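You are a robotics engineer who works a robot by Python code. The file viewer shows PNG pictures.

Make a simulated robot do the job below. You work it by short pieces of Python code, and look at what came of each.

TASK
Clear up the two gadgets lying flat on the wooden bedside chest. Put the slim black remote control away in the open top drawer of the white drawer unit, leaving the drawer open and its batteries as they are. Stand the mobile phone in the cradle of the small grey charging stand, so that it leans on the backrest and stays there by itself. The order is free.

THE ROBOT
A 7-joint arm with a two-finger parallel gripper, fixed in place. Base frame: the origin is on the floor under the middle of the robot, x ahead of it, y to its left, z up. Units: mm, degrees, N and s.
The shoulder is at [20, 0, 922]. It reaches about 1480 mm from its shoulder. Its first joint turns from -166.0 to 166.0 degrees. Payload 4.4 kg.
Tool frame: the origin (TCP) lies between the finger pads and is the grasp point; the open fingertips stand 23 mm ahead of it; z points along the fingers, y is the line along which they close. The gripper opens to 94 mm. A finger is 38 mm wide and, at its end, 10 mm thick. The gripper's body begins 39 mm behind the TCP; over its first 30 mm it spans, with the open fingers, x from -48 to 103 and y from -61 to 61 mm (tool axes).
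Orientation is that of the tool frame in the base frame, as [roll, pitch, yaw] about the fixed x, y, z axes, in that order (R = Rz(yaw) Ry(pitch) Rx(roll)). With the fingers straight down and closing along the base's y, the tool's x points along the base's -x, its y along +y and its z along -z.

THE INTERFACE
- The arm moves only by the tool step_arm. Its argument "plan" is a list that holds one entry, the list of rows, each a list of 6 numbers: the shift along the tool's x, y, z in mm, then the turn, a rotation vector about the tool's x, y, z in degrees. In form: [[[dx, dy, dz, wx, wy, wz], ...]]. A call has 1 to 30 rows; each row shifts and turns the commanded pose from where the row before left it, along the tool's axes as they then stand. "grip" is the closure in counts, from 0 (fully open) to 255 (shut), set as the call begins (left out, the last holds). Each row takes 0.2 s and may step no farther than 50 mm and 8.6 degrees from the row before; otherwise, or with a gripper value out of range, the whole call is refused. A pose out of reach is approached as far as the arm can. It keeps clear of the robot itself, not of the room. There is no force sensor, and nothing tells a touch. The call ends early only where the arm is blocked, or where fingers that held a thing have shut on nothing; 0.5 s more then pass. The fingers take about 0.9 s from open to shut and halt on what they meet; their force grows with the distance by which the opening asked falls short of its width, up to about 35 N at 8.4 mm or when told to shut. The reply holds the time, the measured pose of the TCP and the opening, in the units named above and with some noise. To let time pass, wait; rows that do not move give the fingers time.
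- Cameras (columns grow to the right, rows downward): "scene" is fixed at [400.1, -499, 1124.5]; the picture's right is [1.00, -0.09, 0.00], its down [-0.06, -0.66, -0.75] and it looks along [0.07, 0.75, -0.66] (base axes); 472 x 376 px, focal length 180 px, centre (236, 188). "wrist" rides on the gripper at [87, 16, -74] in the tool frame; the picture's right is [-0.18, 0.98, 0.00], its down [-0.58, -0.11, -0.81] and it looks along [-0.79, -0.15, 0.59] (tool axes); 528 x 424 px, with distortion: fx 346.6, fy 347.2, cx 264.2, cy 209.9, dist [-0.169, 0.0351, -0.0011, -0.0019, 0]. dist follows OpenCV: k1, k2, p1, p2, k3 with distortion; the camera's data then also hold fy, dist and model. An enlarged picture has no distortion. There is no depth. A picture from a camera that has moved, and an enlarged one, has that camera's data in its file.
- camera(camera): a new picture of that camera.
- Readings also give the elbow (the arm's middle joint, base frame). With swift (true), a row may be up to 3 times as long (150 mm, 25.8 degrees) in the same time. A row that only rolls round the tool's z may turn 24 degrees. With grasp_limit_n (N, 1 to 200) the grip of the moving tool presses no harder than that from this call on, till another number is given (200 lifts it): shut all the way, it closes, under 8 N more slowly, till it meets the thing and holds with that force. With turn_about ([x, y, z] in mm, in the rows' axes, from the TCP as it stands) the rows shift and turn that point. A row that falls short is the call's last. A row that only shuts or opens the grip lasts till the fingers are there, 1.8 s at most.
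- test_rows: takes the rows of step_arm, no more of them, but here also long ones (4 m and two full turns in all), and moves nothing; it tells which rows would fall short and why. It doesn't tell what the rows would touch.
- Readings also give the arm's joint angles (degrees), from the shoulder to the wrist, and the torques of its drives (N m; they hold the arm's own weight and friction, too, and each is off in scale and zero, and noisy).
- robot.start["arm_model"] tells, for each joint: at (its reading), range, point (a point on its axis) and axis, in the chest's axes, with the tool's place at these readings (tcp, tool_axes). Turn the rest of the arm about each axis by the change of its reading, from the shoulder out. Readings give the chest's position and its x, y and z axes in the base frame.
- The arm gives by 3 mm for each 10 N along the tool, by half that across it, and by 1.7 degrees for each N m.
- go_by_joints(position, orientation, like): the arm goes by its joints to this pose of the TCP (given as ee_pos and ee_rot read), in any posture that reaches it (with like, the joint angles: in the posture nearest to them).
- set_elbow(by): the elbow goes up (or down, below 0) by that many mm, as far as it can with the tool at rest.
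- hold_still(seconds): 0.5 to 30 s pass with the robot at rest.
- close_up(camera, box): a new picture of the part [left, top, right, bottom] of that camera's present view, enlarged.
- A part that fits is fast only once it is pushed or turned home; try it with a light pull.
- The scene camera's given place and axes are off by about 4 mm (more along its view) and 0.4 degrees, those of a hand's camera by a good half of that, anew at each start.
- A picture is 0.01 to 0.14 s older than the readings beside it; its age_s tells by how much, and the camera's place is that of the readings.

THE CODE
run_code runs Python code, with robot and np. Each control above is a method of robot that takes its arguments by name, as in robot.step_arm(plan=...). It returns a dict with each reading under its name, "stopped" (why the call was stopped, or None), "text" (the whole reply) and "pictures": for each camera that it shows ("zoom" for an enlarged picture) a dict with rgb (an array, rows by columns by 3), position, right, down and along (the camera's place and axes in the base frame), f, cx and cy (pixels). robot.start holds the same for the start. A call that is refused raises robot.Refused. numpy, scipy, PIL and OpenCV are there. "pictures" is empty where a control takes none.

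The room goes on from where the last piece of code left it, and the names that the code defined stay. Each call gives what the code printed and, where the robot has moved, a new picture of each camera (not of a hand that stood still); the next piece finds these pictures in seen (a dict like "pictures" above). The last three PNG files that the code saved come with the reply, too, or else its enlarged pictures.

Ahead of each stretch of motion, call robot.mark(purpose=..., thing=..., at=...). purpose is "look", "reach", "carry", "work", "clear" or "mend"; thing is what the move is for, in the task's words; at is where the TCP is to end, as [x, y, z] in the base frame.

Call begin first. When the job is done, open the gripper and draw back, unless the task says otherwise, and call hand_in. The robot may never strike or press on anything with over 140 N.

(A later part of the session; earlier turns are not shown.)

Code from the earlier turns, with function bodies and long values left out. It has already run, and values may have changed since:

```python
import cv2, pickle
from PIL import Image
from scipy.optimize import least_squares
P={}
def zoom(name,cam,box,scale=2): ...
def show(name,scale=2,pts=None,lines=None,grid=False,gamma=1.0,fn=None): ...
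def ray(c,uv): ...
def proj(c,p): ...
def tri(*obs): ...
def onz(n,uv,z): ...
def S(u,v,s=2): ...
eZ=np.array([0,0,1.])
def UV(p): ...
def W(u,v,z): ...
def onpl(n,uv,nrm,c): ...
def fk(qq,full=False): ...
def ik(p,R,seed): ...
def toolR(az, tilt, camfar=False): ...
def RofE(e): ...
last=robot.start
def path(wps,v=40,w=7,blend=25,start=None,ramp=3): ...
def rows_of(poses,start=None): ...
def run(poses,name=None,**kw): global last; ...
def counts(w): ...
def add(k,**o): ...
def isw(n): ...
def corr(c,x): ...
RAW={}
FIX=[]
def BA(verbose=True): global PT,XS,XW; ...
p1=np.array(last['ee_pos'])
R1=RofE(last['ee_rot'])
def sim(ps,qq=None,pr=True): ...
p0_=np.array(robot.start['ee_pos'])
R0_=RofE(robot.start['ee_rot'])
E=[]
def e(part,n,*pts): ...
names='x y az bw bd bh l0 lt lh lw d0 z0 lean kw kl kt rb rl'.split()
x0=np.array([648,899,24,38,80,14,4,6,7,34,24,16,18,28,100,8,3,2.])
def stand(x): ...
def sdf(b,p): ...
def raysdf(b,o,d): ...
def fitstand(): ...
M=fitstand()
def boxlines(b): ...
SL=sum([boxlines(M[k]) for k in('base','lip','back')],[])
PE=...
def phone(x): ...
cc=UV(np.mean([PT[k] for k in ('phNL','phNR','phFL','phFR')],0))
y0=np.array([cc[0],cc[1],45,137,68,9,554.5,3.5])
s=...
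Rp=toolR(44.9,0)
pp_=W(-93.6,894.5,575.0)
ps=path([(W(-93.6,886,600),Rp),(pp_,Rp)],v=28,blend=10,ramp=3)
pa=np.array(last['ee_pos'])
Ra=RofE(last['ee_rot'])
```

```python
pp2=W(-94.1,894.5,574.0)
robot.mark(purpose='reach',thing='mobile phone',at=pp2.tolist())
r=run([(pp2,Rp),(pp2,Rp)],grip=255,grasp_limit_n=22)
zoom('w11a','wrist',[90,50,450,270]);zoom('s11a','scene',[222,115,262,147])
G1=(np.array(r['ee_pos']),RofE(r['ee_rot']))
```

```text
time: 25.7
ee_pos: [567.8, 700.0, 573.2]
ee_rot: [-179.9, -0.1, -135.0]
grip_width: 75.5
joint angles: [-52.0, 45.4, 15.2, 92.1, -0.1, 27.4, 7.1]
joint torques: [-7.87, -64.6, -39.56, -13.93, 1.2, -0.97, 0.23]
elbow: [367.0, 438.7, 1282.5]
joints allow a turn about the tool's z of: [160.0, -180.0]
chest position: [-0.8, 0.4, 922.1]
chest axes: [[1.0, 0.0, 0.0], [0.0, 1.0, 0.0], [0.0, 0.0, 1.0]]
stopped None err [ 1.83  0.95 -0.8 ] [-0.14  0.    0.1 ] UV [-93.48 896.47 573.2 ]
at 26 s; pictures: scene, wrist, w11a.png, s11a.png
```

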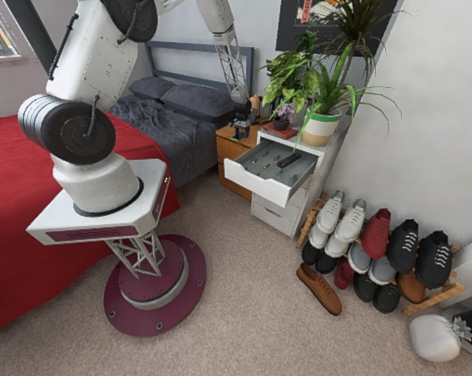

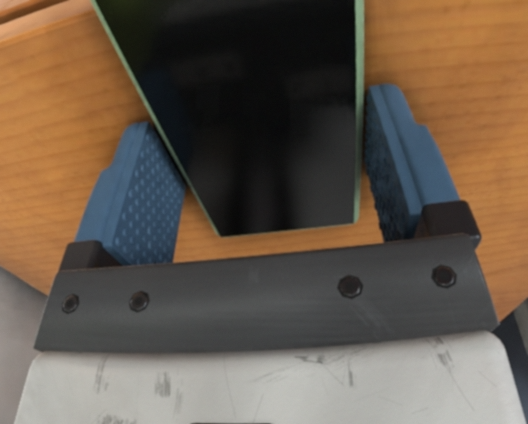

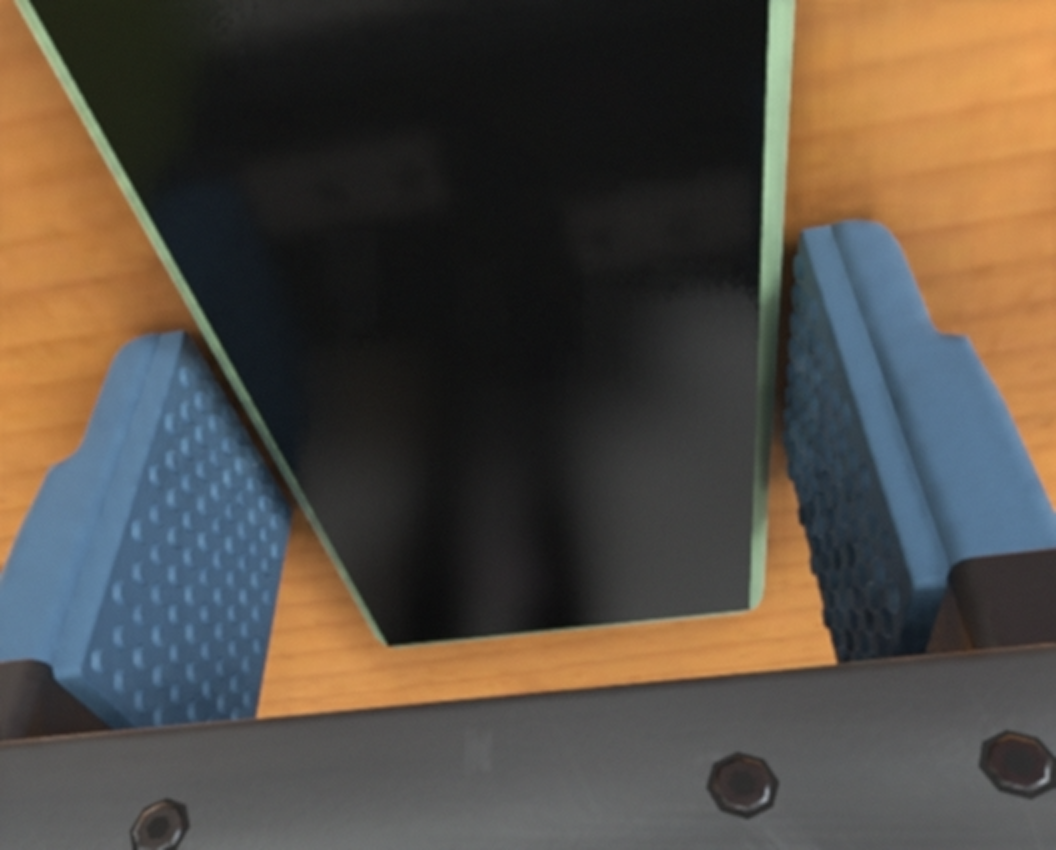

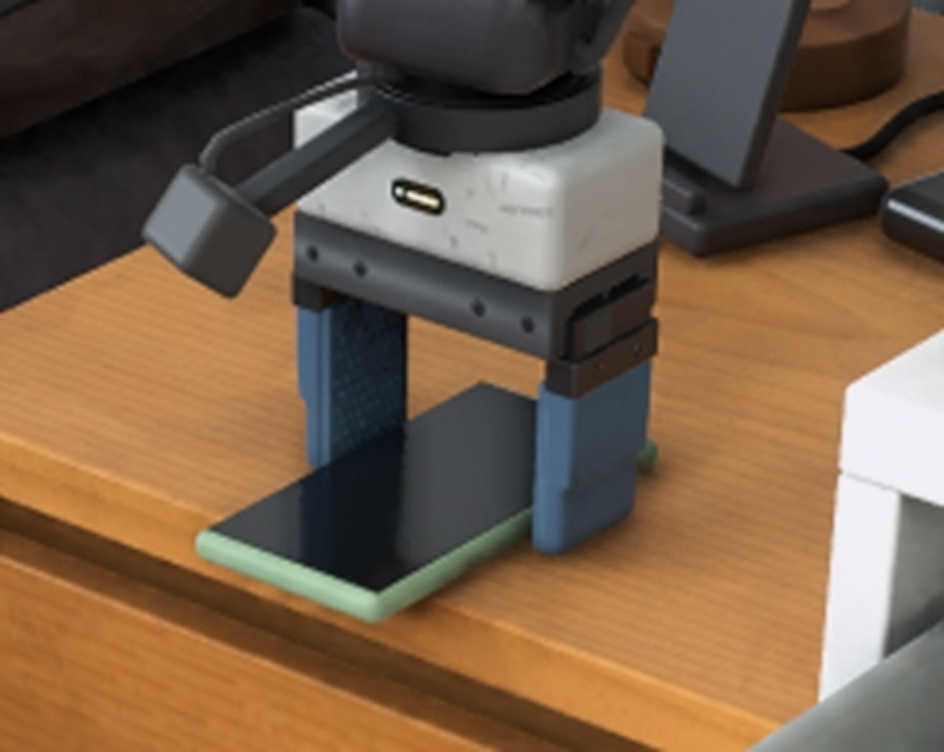

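```python
r=robot.hold_still(seconds=0.7);last=r;print(r['text'])
zoom('w11a','wrist',[90,50,450,270]);zoom('s11a','scene',[222,115,262,147])
G1=(np.array(r['ee_pos']),RofE(r['ee_rot']))
```

```text
time: 26.5
ee_pos: [567.8, 700.0, 573.3]
ee_rot: [-180.0, -0.1, -135.0]
grip_width: 69.6
joint angles: [-52.0, 45.4, 15.2, 92.1, -0.1, 27.4, 7.0]
joint torques: [-7.6, -64.9, -39.93, -12.93, 1.12, -0.85, 0.48]
elbow: [367.0, 438.7, 1282.5]
chest position: [-0.8, 0.4, 922.1]
chest axes: [[1.0, 0.0, 0.0], [0.0, 1.0, 0.0], [0.0, 0.0, 1.0]]
at 26 s; pictures: scene, wrist, w11a.png, s11a.png
```

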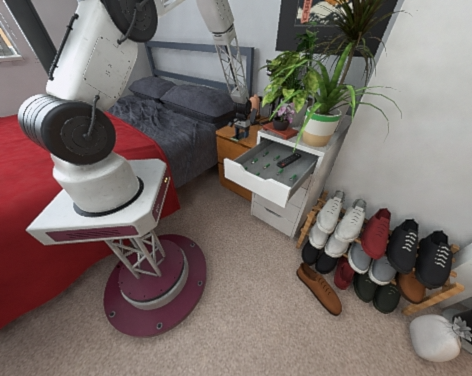

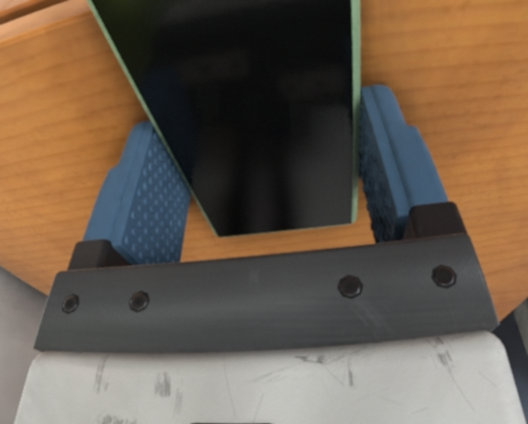

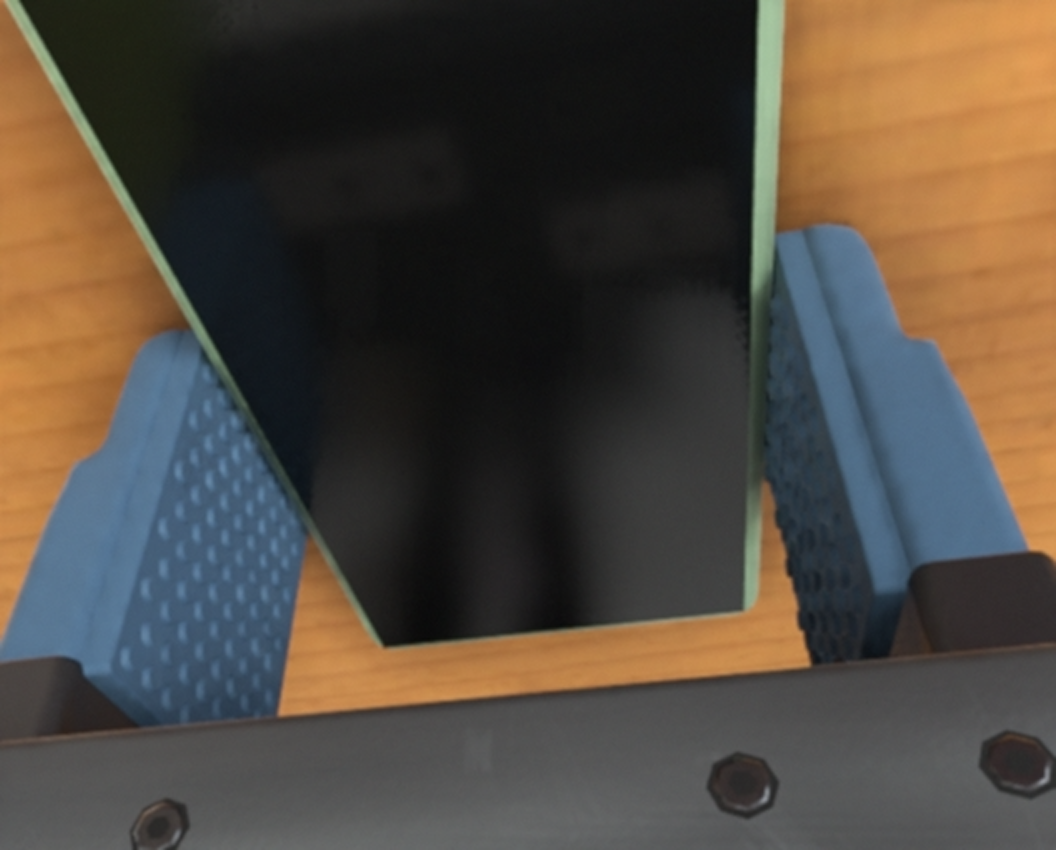

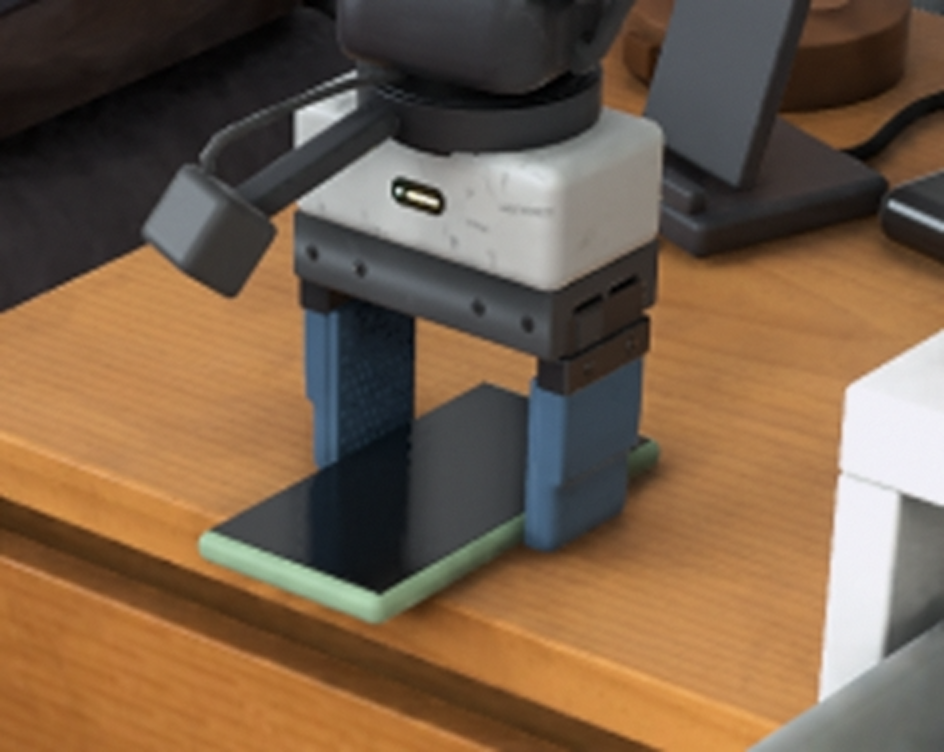

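```python
BA(False)
def fitstand(rb=4,rl=1.8):
    rs=[(p,)+ray(P[n],uv)+(0.4 if n[0]=='s' else (0.6 if n=='w4c' else 1),) for p,n,uv in E]
    def f(x):
        M=stand(x);return np.r_[[w*raysdf(M[p.replace('foot','')],o,d) for p,o,d,w in rs],(x[-2:]-[rb,rl])*20,(x-x0)*.005]
    x1=x0.copy();x1[-2:]=rb,rl
    s=least_squares(f,x1,loss='soft_l1',f_scale=.4,jac='3-point')
    print({k:round(float(v),1) for k,v in zip(names,s.x)},'rms',np.sqrt(np.mean(s.fun[:len(E)]**2)))
    return stand(s.x)
M=fitstand()
def ST(p): return np.array([(p-M['o'])@M['f'],(p-M['o'])@M['l'],p[2]-M['o'][2]])
print('led',ST(PT['led']))
g=M['g'];Rs_=np.c_[-M['up'],np.cross(M['nb'],-M['up']),M['nb']]
XB,ZB=86.5,23.5
def place(off,h):
    # off: gap to backrest, h: height of the phone's lower back corner above the cradle floor
    a=M['k0']-M['nb']*off;a=a+M['up']*((M['o'][2]+g['bh']+h-a[2])/M['up'][2])
    return a-Rs_@[XB,0,ZB]
print(UV(place(2,0)),place(2,0),Rs_.T@toolR(g['az'],90-g['lean']))
ps=path([(W(-95,897,630),Rp),(place(45,52),Rs_),(place(7,20),Rs_)],v=36,w=6.5,blend=20,ramp=3)
print(len(ps),robot.test_rows(plan=[rows_of(ps)])['text']);sim(ps)
for p,R in ps:print('bottom',ST(p+R@[XB,0,ZB]).round(),'top',ST(p+R@[-53,0,ZB]).round(),'cam',ST(p+R@[103,16,-65]).round())
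```

```text
wrist [-0.08 -0.17 -0.58 -0.19 -0.15  0.05] scene [ 1.38  0.52  1.65 -0.18  0.64  0.22] cost 31.87001239463257
{'x': 650.6, 'y': 898.2, 'az': 25.2, 'bw': 39.8, 'bd': 77.1, 'bh': 14.7, 'l0': -1.8, 'lt': 8.1, 'lh': 7.6, 'lw': 33.9, 'd0': 20.8, 'z0': 18.1, 'lean': 16.8, 'kw': 30.3, 'kl': 100.4, 'kt': 5.8, 'rb': 4.0, 'rl': 1.8} rms 0.2728804966341976
led [-2.04  0.44  9.5 ]
[-168.29 1114.2   654.03] [668.86 906.86 654.03] [[ 1. -0.  0.]
 [ 0.  1. -0.]
 [-0.  0.  1.]]
18 every row is in reach
[-94. 895. 582.] wrist [-94. 895. 759.] [-52.  45.  15.  93.  -0.  28.   7.] 0.0
[-95. 896. 599.] wrist [-95. 896. 776.] [-52.  44.  15.  93.  -0.  28.   7.] 0.0
[-96. 899. 621.] wrist [-97. 896. 798.] [-52.  42.  14.  94.  -1.  29.   8.] 0.0
[-101.  911.  635.] wrist [-104.  895.  811.] [-53.  41.  15.  94.  -4.  25.  12.] 0.0
[-108.  926.  642.] wrist [-115.  892.  815.] [-53.  41.  15.  93. -11.  20.  21.] 0.0
[-115.  942.  648.] wrist [-126.  890.  817.] [-54.  39.  18.  92. -23.  16.  35.] 0.0
[-122.  958.  654.] wrist [-137.  889.  817.] [-55.  34.  28.  85. -40.  14.  53.] 0.0
[-129.  973.  661.] wrist [-149.  888.  815.] [-56.  27.  43.  75. -56.  14.  70.] 0.0
[-135.  989.  667.] wrist [-161.  889.  811.] [-56.  21.  56.  64. -68.  16.  83.] 0.0
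[-142. 1005.  673.] wrist [-173.  891.  805.] [-57.  17.  66.  54. -78.  18.  94.] 0.0
[-149. 1020.  679.] wrist [-185.  894.  798.] [-58.  15.  75.  45. -87.  21. 103.] 0.0
[-156. 1036.  686.] wrist [-197.  899.  790.] [-58.  14.  81.  37. -94.  24. 111.] 0.0
[-163. 1052.  692.] wrist [-209.  906.  781.] [ -59.   15.   85.   31. -101.   27.  117.] 0.0
[-170. 1068.  698.] wrist [-221.  914.  771.] [ -60.   16.   88.   25. -107.   31.  123.] 0.0
[-175. 1084.  700.] wrist [-230.  926.  758.] [ -60.   19.   88.   20. -112.   35.  128.] 0.0
[-173. 1099.  691.] wrist [-230.  939.  743.] [ -60.   22.   88.   17. -113.   36.  130.] 0.0
[-170. 1110.  680.] wrist [-227.  950.  731.] [ -59.   24.   87.   16. -114.   36.  130.] 0.0
[-168. 1115.  674.] wrist [-225.  956.  725.] [ -59.   25.   86.   15. -114.   36.  130.] 0.0
bottom [-243. -173.    9.] top [-111. -126.    9.] cam [-264. -163.   98.]
bottom [-242. -172.   26.] top [-110. -125.   26.] cam [-263. -163.  115.]
bottom [-239. -169.   46.] top [-107. -123.   49.] cam [-261. -160.  134.]
bottom [-228. -159.   54.] top [ -96. -115.   67.] cam [-257. -150.  140.]
bottom [-213. -145.   52.] top [ -82. -104.   79.] cam [-250. -137.  135.]
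bottom [-196. -130.   50.] top [-68. -94.  92.] cam [-242. -123.  129.]
bottom [-179. -116.   49.] top [-55. -83. 104.] cam [-232. -109.  123.]
bottom [-160. -101.   48.] top [-42. -73. 117.] cam [-221.  -94.  116.]
bottom [-142.  -87.   48.] top [-31. -63. 129.] cam [-209.  -79.  109.]
bottom [-122.  -73.   49.] top [-19. -52. 141.] cam [-195.  -64.  103.]
bottom [-102.  -59.   50.] top [ -9. -42. 153.] cam [-180.  -49.   97.]
bottom [-81. -44.  52.] top [  1. -32. 165.] cam [-163.  -34.   91.]
bottom [-60. -31.  56.] top [ 10. -22. 176.] cam [-145.  -18.   86.]
bottom [-38. -17.  60.] top [ 19. -12. 187.] cam [-126.   -3.   81.]
bottom [-16.  -5.  61.] top [ 29.  -4. 193.] cam [-105.   10.   74.]
bottom [ 1. -1. 52.] top [ 42.  -1. 185.] cam [-89.  15.  62.]
bottom [13. -0. 41.] top [ 53.  -0. 174.] cam [-77.  16.  51.]
bottom [19. -0. 35.] top [ 59.  -0. 168.] cam [-71.  16.  45.]
at 26 s; pictures: scene, wrist
```

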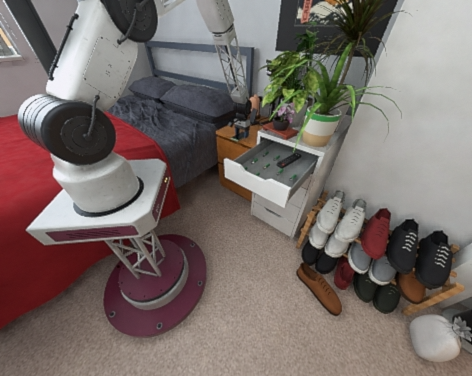

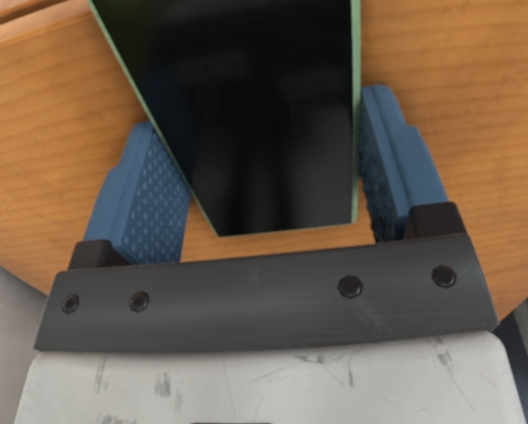

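```python
ps=path([(W(-95,897,625),Rp),(place(45,42),Rs_),(place(12,24),Rs_)],v=34,w=6,blend=20,ramp=3)
robot.mark(purpose='carry',thing='mobile phone',at=place(2,0).tolist())
r=run(ps)
P['w12']=robot.camera(camera='wrist')['pictures']['wrist']
zoom('w12a','wrist',[90,50,450,270]);zoom('s12b','scene',[215,85,285,141]);zoom('s12a','scene',[238,103,268,127]);BA(False)
G2=(np.array(r['ee_pos']),RofE(r['ee_rot']))
def phl(G): return boxlines((G[0]+G[1]@[16.9,0,18.9],G[1],np.array([69.6,35,4.6]),0))
show('s12a',2,gamma=.6)
```

```text
time: 30.7
ee_pos: [666.1, 905.8, 677.6]
ee_rot: [179.7, 73.0, -154.9]
grip_width: 69.6
joint angles: [-59.4, 25.7, 77.9, 27.1, -119.0, 37.7, 136.2]
joint torques: [-7.33, -62.82, -50.84, -22.1, 0.43, 0.21, 0.24]
elbow: [257.3, 398.5, 1099.9]
joints allow a turn about the tool's z of: [50.0, -320.0]
chest position: [-0.8, 0.4, 922.1]
chest axes: [[1.0, 0.0, 0.0], [0.0, 1.0, 0.0], [0.0, 0.0, 1.0]]
stopped None err [ 0.13  0.3  -0.43] [0.   0.2  0.14] UV [-169.49 1111.5   677.6 ]
wrist [-0.08 -0.17 -0.58 -0.19 -0.15  0.05] scene [ 1.38  0.52  1.65 -0.18  0.64  0.22] cost 31.87001239465142
at 31 s; pictures: scene, wrist, w12a.png, s12b.png, s12a.png
```

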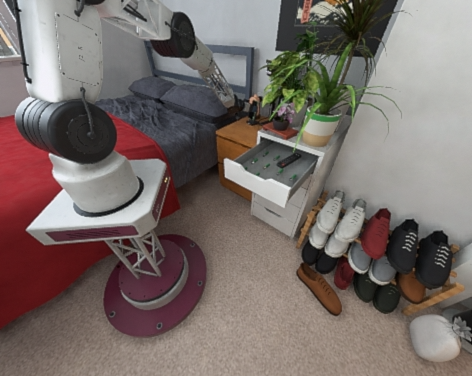

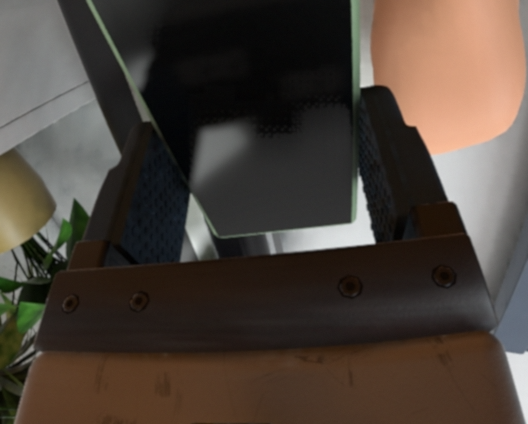

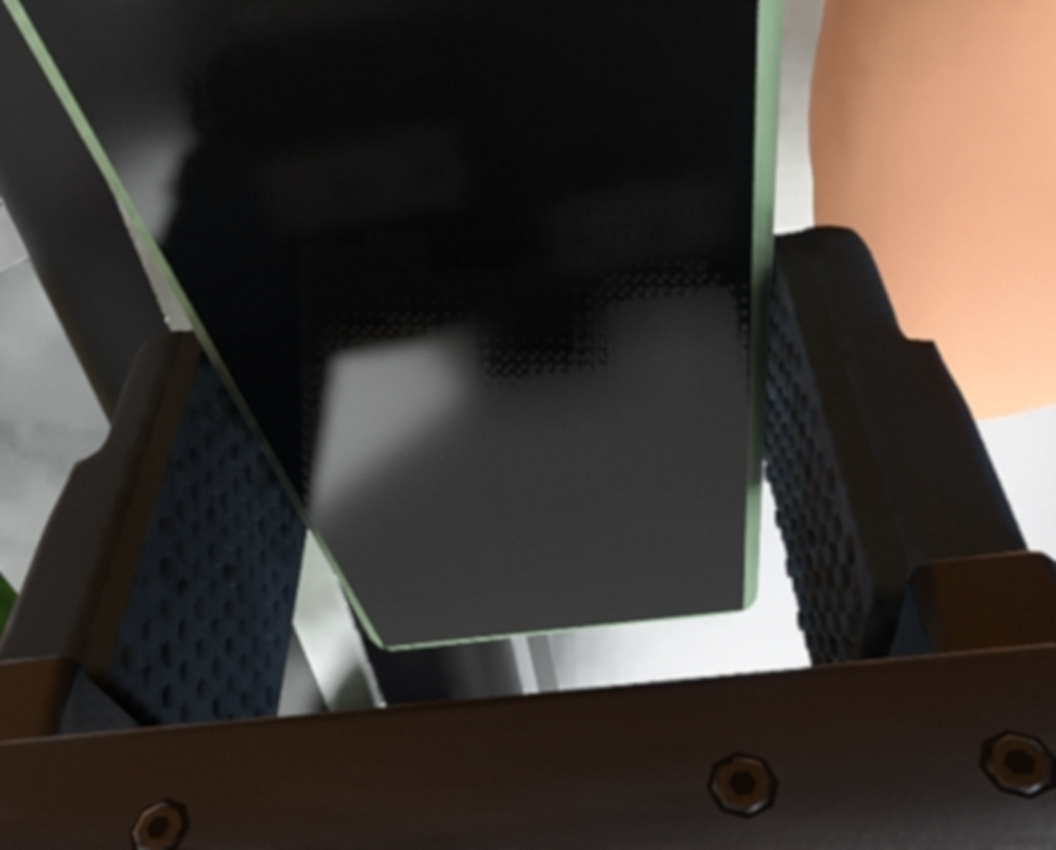

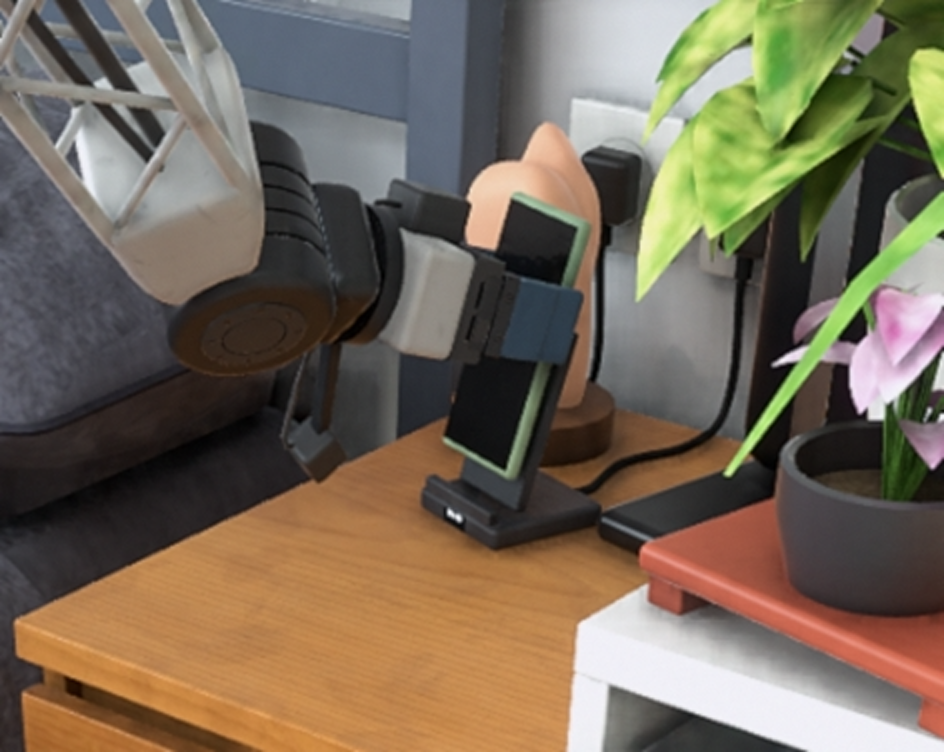

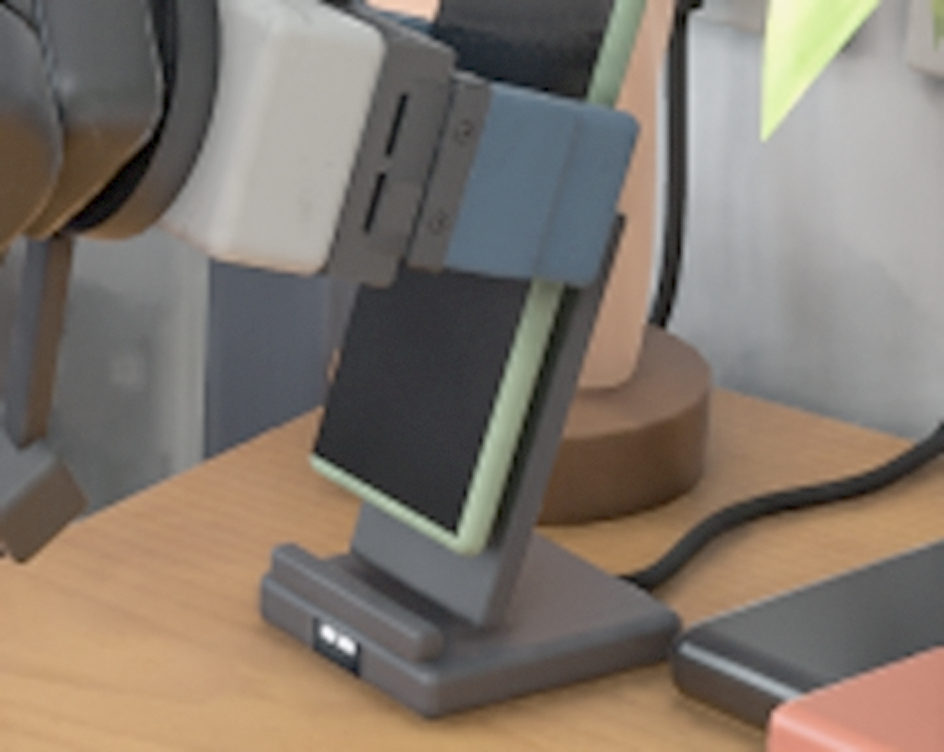

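```python
SL=sum([boxlines(M[k]) for k in('base','lip','back')],[])
show('s12a',2,gamma=.6,lines=SL+phl(G2),fn='o.png')
for n,t,uv in [('s12a',(82.6,-31.8,14.2),(456,535)),('s12a',(82.6,31.8,14.2),(313,453)),('s12b',(-49,-31.8,14.2),(578,228)),('s12b',(-49,31.8,14.2),(511,198))]:
    print(n,(proj(P[n],G2[0]+G2[1]@t)+.5)*2-.5,uv)
for n,t,uv in [('s11a',(82.6,-31.8,14.2),(377,595)),('s11a',(82.6,31.8,14.2),(212,531)),('s11a',(-49,31.8,14.2),(485,383))]:
    print(n,(proj(P[n],G1[0]+G1[1]@t)+.5)*2-.5,uv)
print('px per mm',[2*(proj(P['s12a'],M['k0']+d)-proj(P['s12a'],M['k0'])) for d in (M['f'],M['l'],eZ)])
```

```text
s12a [447.85 536.22] (456, 535)
s12a [303.42 453.78] (313, 453)
s12b [574.81 228.51] (578, 228)
s12b [507.65 198.65] (511, 198)
s11a [377.81 593.73] (377, 595)
s11a [208.9 529.7] (212, 531)
s11a [482.28 383.61] (485, 383)
px per mm [array([ 3.24, -0.77]), array([-2.24, -1.31]), array([ 0.24, -3.91])]
at 31 s; pictures: o.png
```

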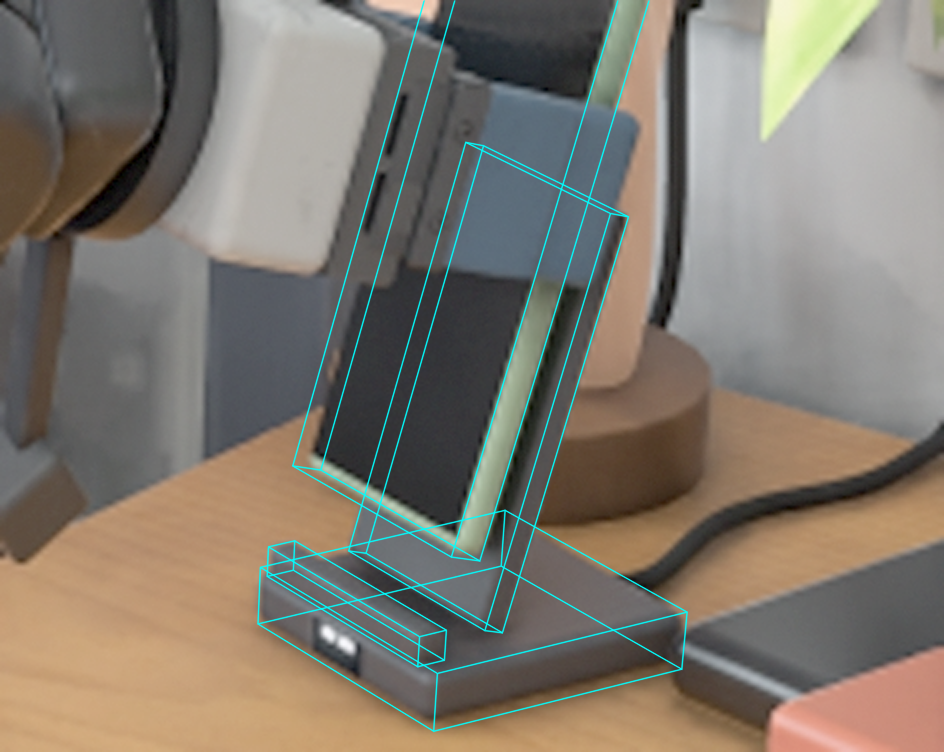

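```python
tgt=place(4.2,0.3)+M['l']*0.5
robot.mark(purpose='carry',thing='mobile phone',at=tgt.tolist())
ps=path([(place(4.4,14)+M['l']*0.5,Rs_),(tgt,Rs_)],v=5,blend=2,ramp=2)
r=run(ps)
G3=(np.array(r['ee_pos']),RofE(r['ee_rot']))
zoom('w13a','wrist',[90,50,450,270]);zoom('s13a','scene',[238,103,268,127]);zoom('s13b','scene',[243,110,263,126]);BA(False)
show('s13a',2,gamma=.6);show('s13b',2,gamma=.6)
for n,t in [('s13b',(82.6,-31.8,14.2)),('s13b',(82.6,31.8,14.2))]: print((proj(P[n],G3[0]+G3[1]@t)+.5)*2-.5)
print(ST(G3[0]+G3[1]@[XB,0,ZB]))
```

```text
time: 32.6
ee_pos: [667.3, 907.2, 654.2]
ee_rot: [-180.0, 73.0, -154.7]
grip_width: 69.6
joint angles: [-59.4, 27.9, 77.8, 25.7, -119.6, 38.1, 137.1]
joint torques: [-7.21, -63.27, -48.39, -22.7, 0.49, -0.01, 0.42]
elbow: [258.4, 405.3, 1083.0]
joints allow a turn about the tool's z of: [40.0, -330.0]
chest position: [-0.8, 0.4, 922.1]
chest axes: [[1.0, 0.0, 0.0], [0.0, 1.0, 0.0], [0.0, 0.0, 1.0]]
stopped None err [ 0.65  0.83 -0.13] [-0.08  0.17  0.05] UV [-169.63 1113.34  654.2 ]
wrist [-0.08 -0.17 -0.58 -0.19 -0.15  0.05] scene [ 1.38  0.52  1.65 -0.18  0.64  0.22] cost 31.87001239425681
[445.12 536.96]
[299.66 451.42]
[16.15  0.97 14.91]
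at 33 s; pictures: scene, wrist, w13a.png, s13a.png, s13b.png
```

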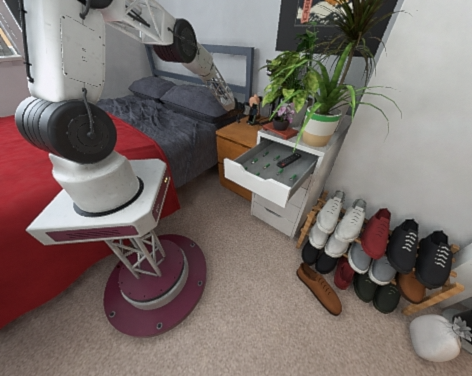

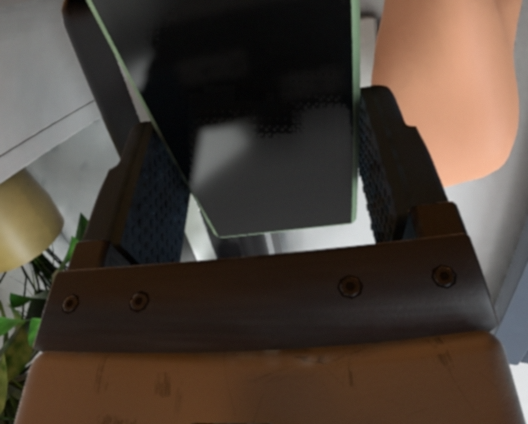

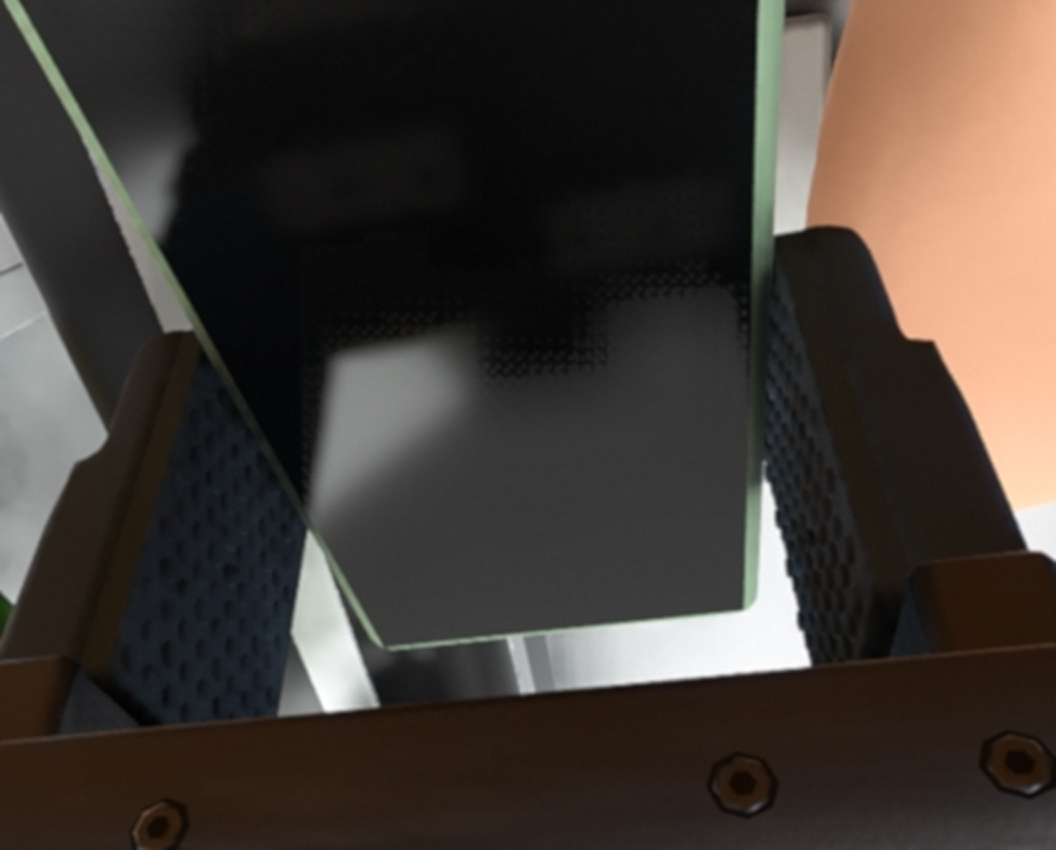

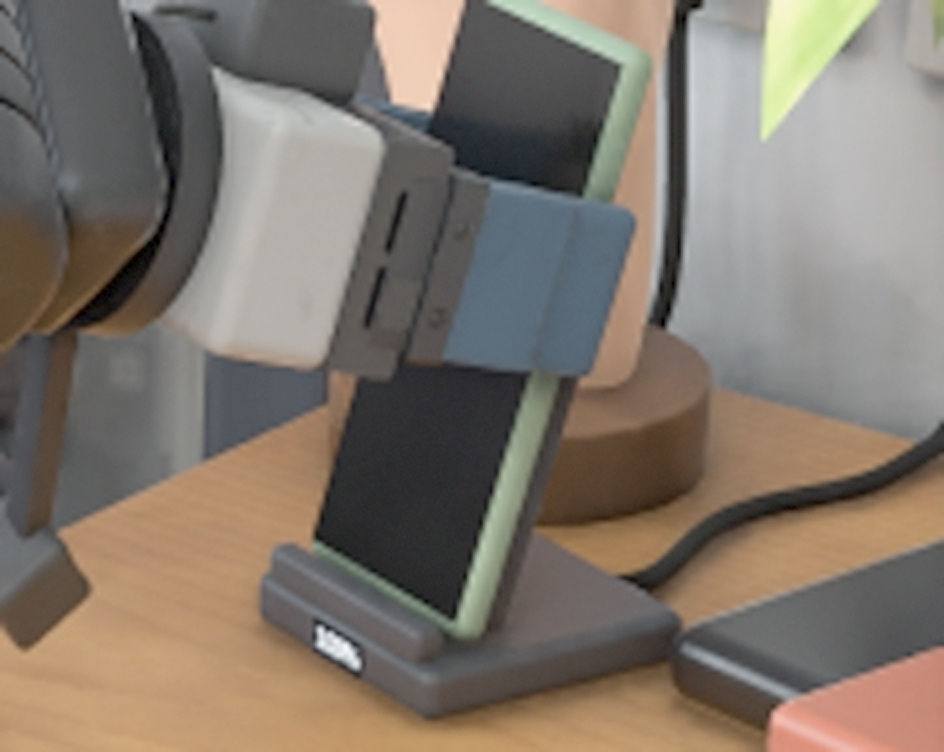

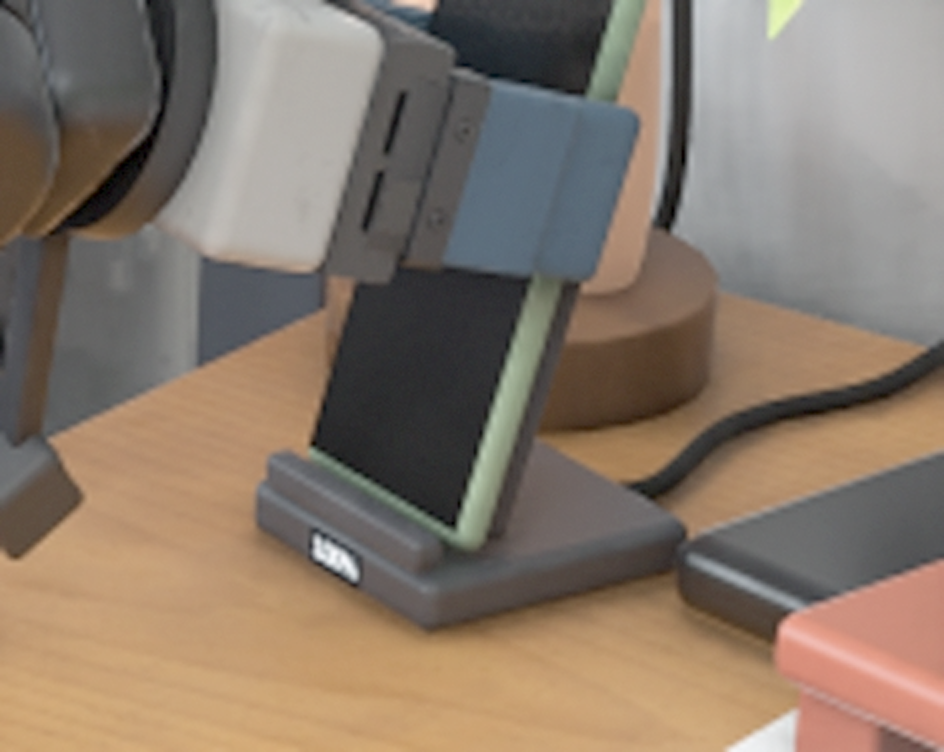

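```python
t2=tgt-M['up']*1.0
robot.mark(purpose='carry',thing='mobile phone',at=t2.tolist())
r=run([(t2,Rs_)])
away=t2-M['nb']*130+eZ*45
robot.mark(purpose='clear',thing='mobile phone',at=away.tolist())
r=robot.step_arm(plan=[[[0,0,0,0,0,0]]],grip=0);last=r;print(r['text'])
zoom('s14a','scene',[238,103,268,127]);show('s14a',2,gamma=.6)
```

```text
time: 32.8
ee_pos: [667.3, 907.1, 654.1]
ee_rot: [-180.0, 73.0, -154.8]
grip_width: 69.6
joint angles: [-59.4, 27.9, 77.9, 25.7, -119.7, 38.1, 137.1]
joint torques: [-7.27, -60.86, -48.59, -20.42, 0.9, -0.45, 0.13]
elbow: [258.4, 405.3, 1083.0]
joints allow a turn about the tool's z of: [40.0, -330.0]
chest position: [-0.8, 0.4, 922.1]
chest axes: [[1.0, 0.0, 0.0], [0.0, 1.0, 0.0], [0.0, 0.0, 1.0]]
stopped None err [0.91 0.85 0.73] [-0.08  0.17 -0.05] UV [-169.56 1113.27  654.1 ]
time: 33.6
ee_pos: [666.9, 907.5, 651.8]
ee_rot: [-180.0, 73.0, -154.8]
grip_width: 93.7
joint angles: [-59.4, 28.0, 77.9, 25.6, -119.8, 38.1, 137.2]
joint torques: [-7.24, -62.19, -48.84, -21.9, 0.55, -0.02, 0.23]
elbow: [257.0, 407.3, 1078.9]
joints allow a turn about the tool's z of: [40.0, -330.0]
chest position: [-0.8, 0.4, 922.1]
chest axes: [[1.0, 0.0, 0.0], [0.0, 1.0, 0.0], [0.0, 0.0, 1.0]]
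at 34 s; pictures: scene, wrist, s14a.png
```

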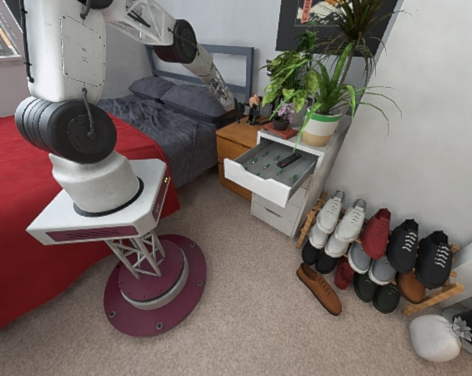

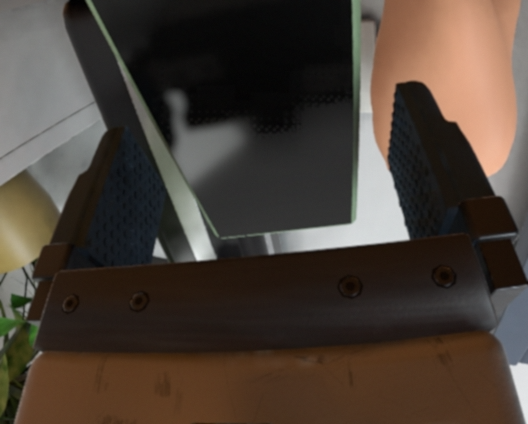

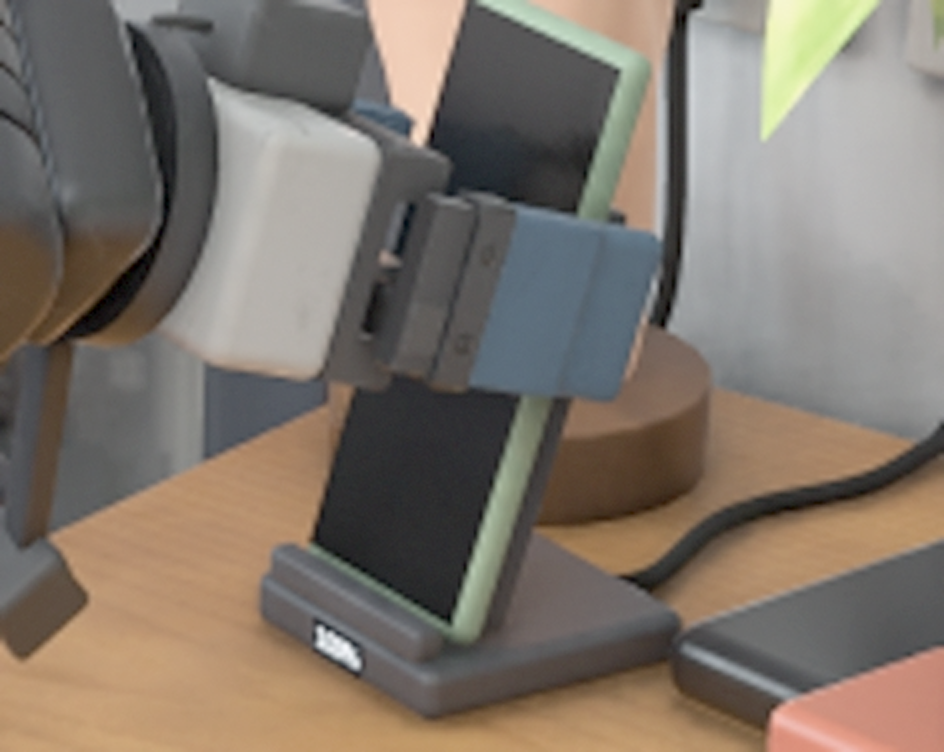

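```python
away=t2-M['nb']*135+eZ*30
ps=path([(t2-M['nb']*35,Rs_),(away,toolR(g['az'],58))],v=30,w=5,blend=15,ramp=2)
print(robot.test_rows(plan=[rows_of(ps)])['text'])
robot.mark(purpose='clear',thing='mobile phone',at=away.tolist())
r=run(ps)
zoom('s15a','scene',[235,95,280,131]);zoom('s15b','scene',[218,130,322,212])
z=robot.close_up(camera='scene',box=[210,110,360,250])['pictures']['zoom']
d=np.abs(cv2.GaussianBlur(z['rgb'].astype(np.float32),(0,0),.8)-cv2.GaussianBlur(RAW['sf']['rgb'].astype(np.float32),(0,0),.8)).max(-1)
Image.fromarray(cv2.resize(np.clip(d*5,0,255).astype(np.uint8),None,fx=2,fy=2)).save('diff.png')
```

```text
every row is in reach
time: 35.5
ee_pos: [549.6, 851.7, 722.3]
ee_rot: [-179.8, 58.0, -154.7]
grip_width: 93.7
joint angles: [-63.5, 10.9, 76.6, 47.2, -99.8, 32.4, 124.3]
joint torques: [-7.63, -51.9, -46.03, -18.87, 0.1, -0.45, 0.64]
elbow: [201.7, 362.2, 1221.9]
joints allow a turn about the tool's z of: [60.0, -320.0]
chest position: [-0.8, 0.4, 922.1]
chest axes: [[1.0, 0.0, 0.0], [0.0, 1.0, 0.0], [0.0, 0.0, 1.0]]
stopped None err [ 0.1   0.57 -0.12] [-0.1  -0.05 -0.11] UV [-213.62  990.87  722.3 ]
at 35 s; pictures: scene, wrist, s15a.png, s15b.png, diff.png
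```

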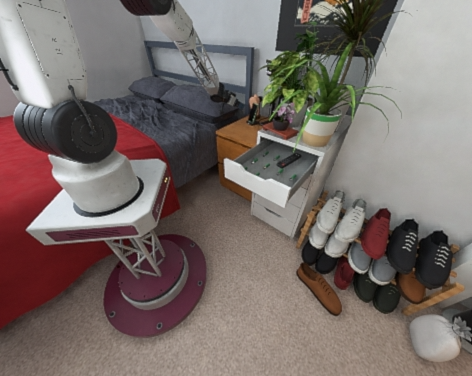

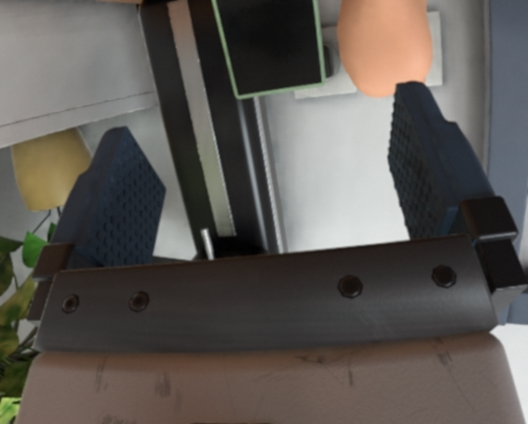

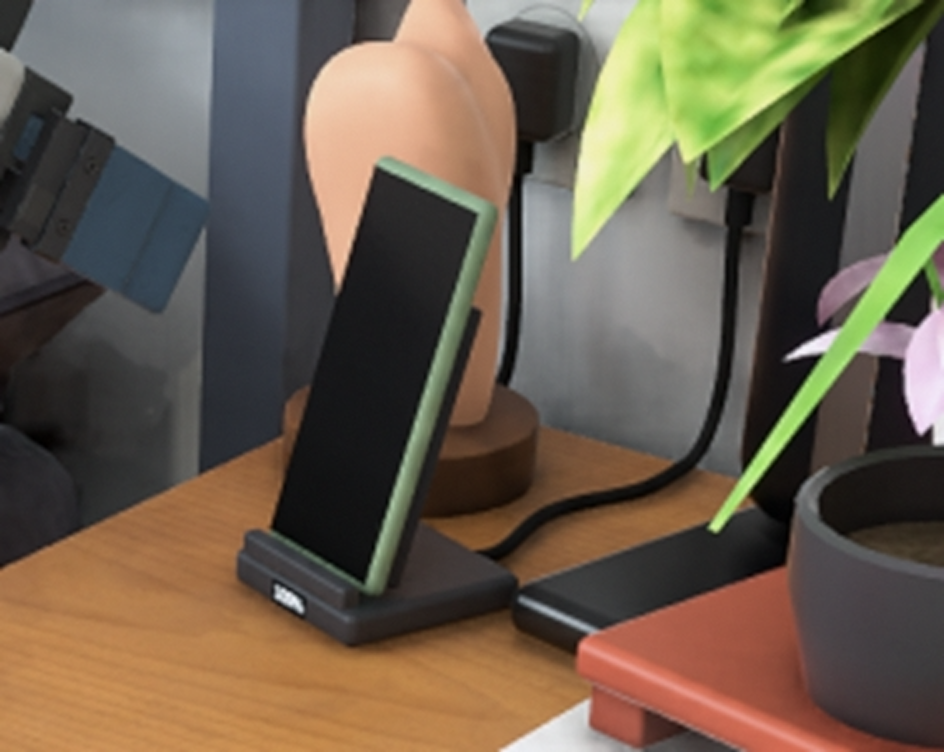

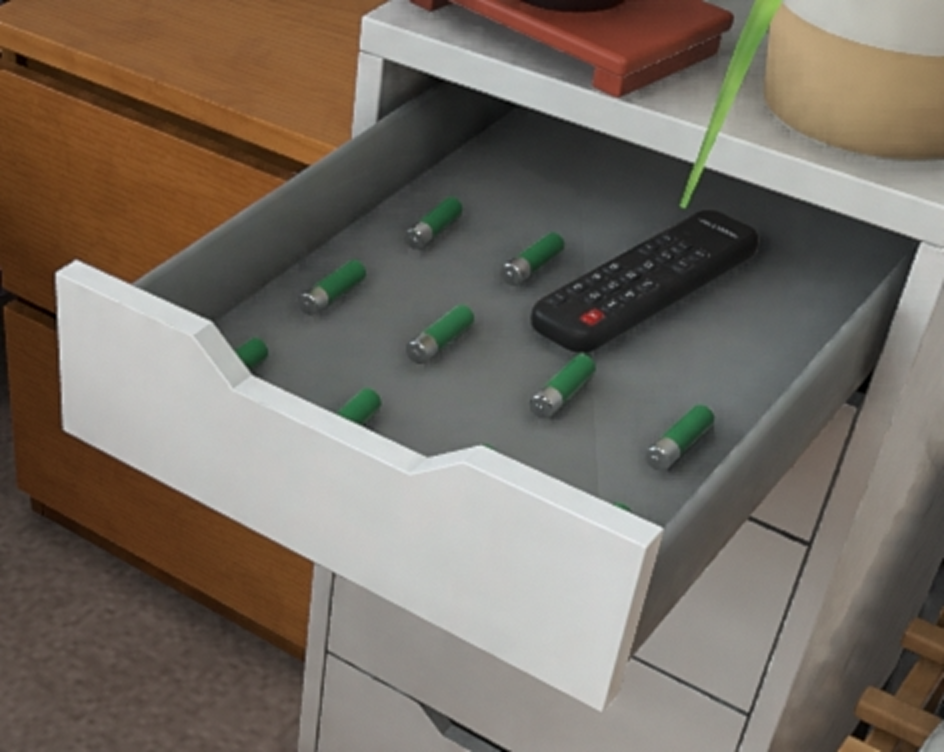

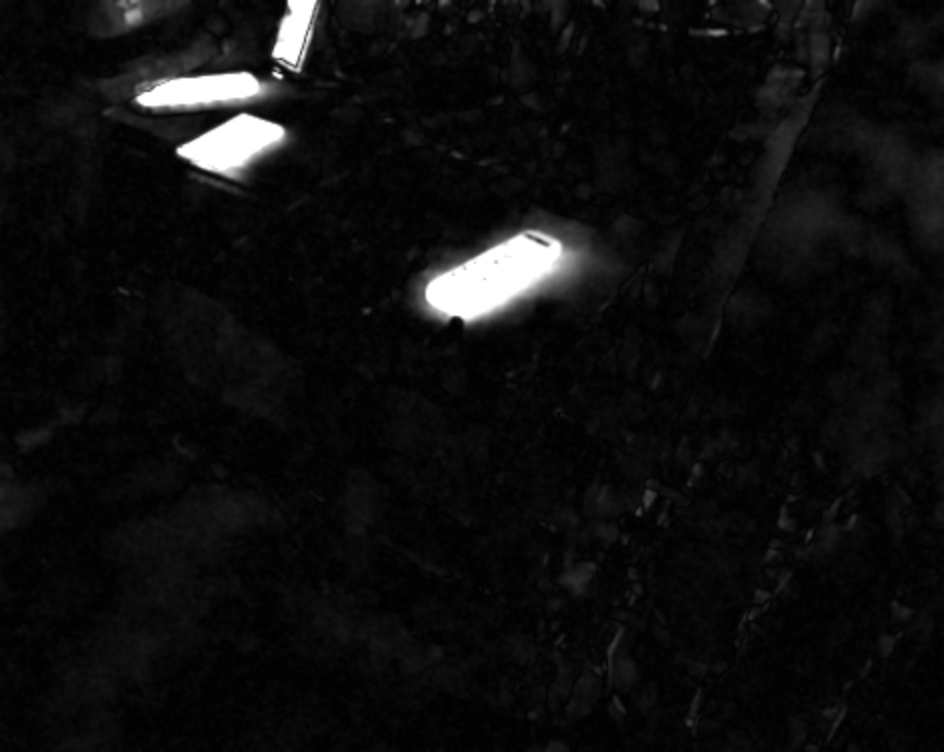

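Request:
hand_in()

```text
Handed in.
```

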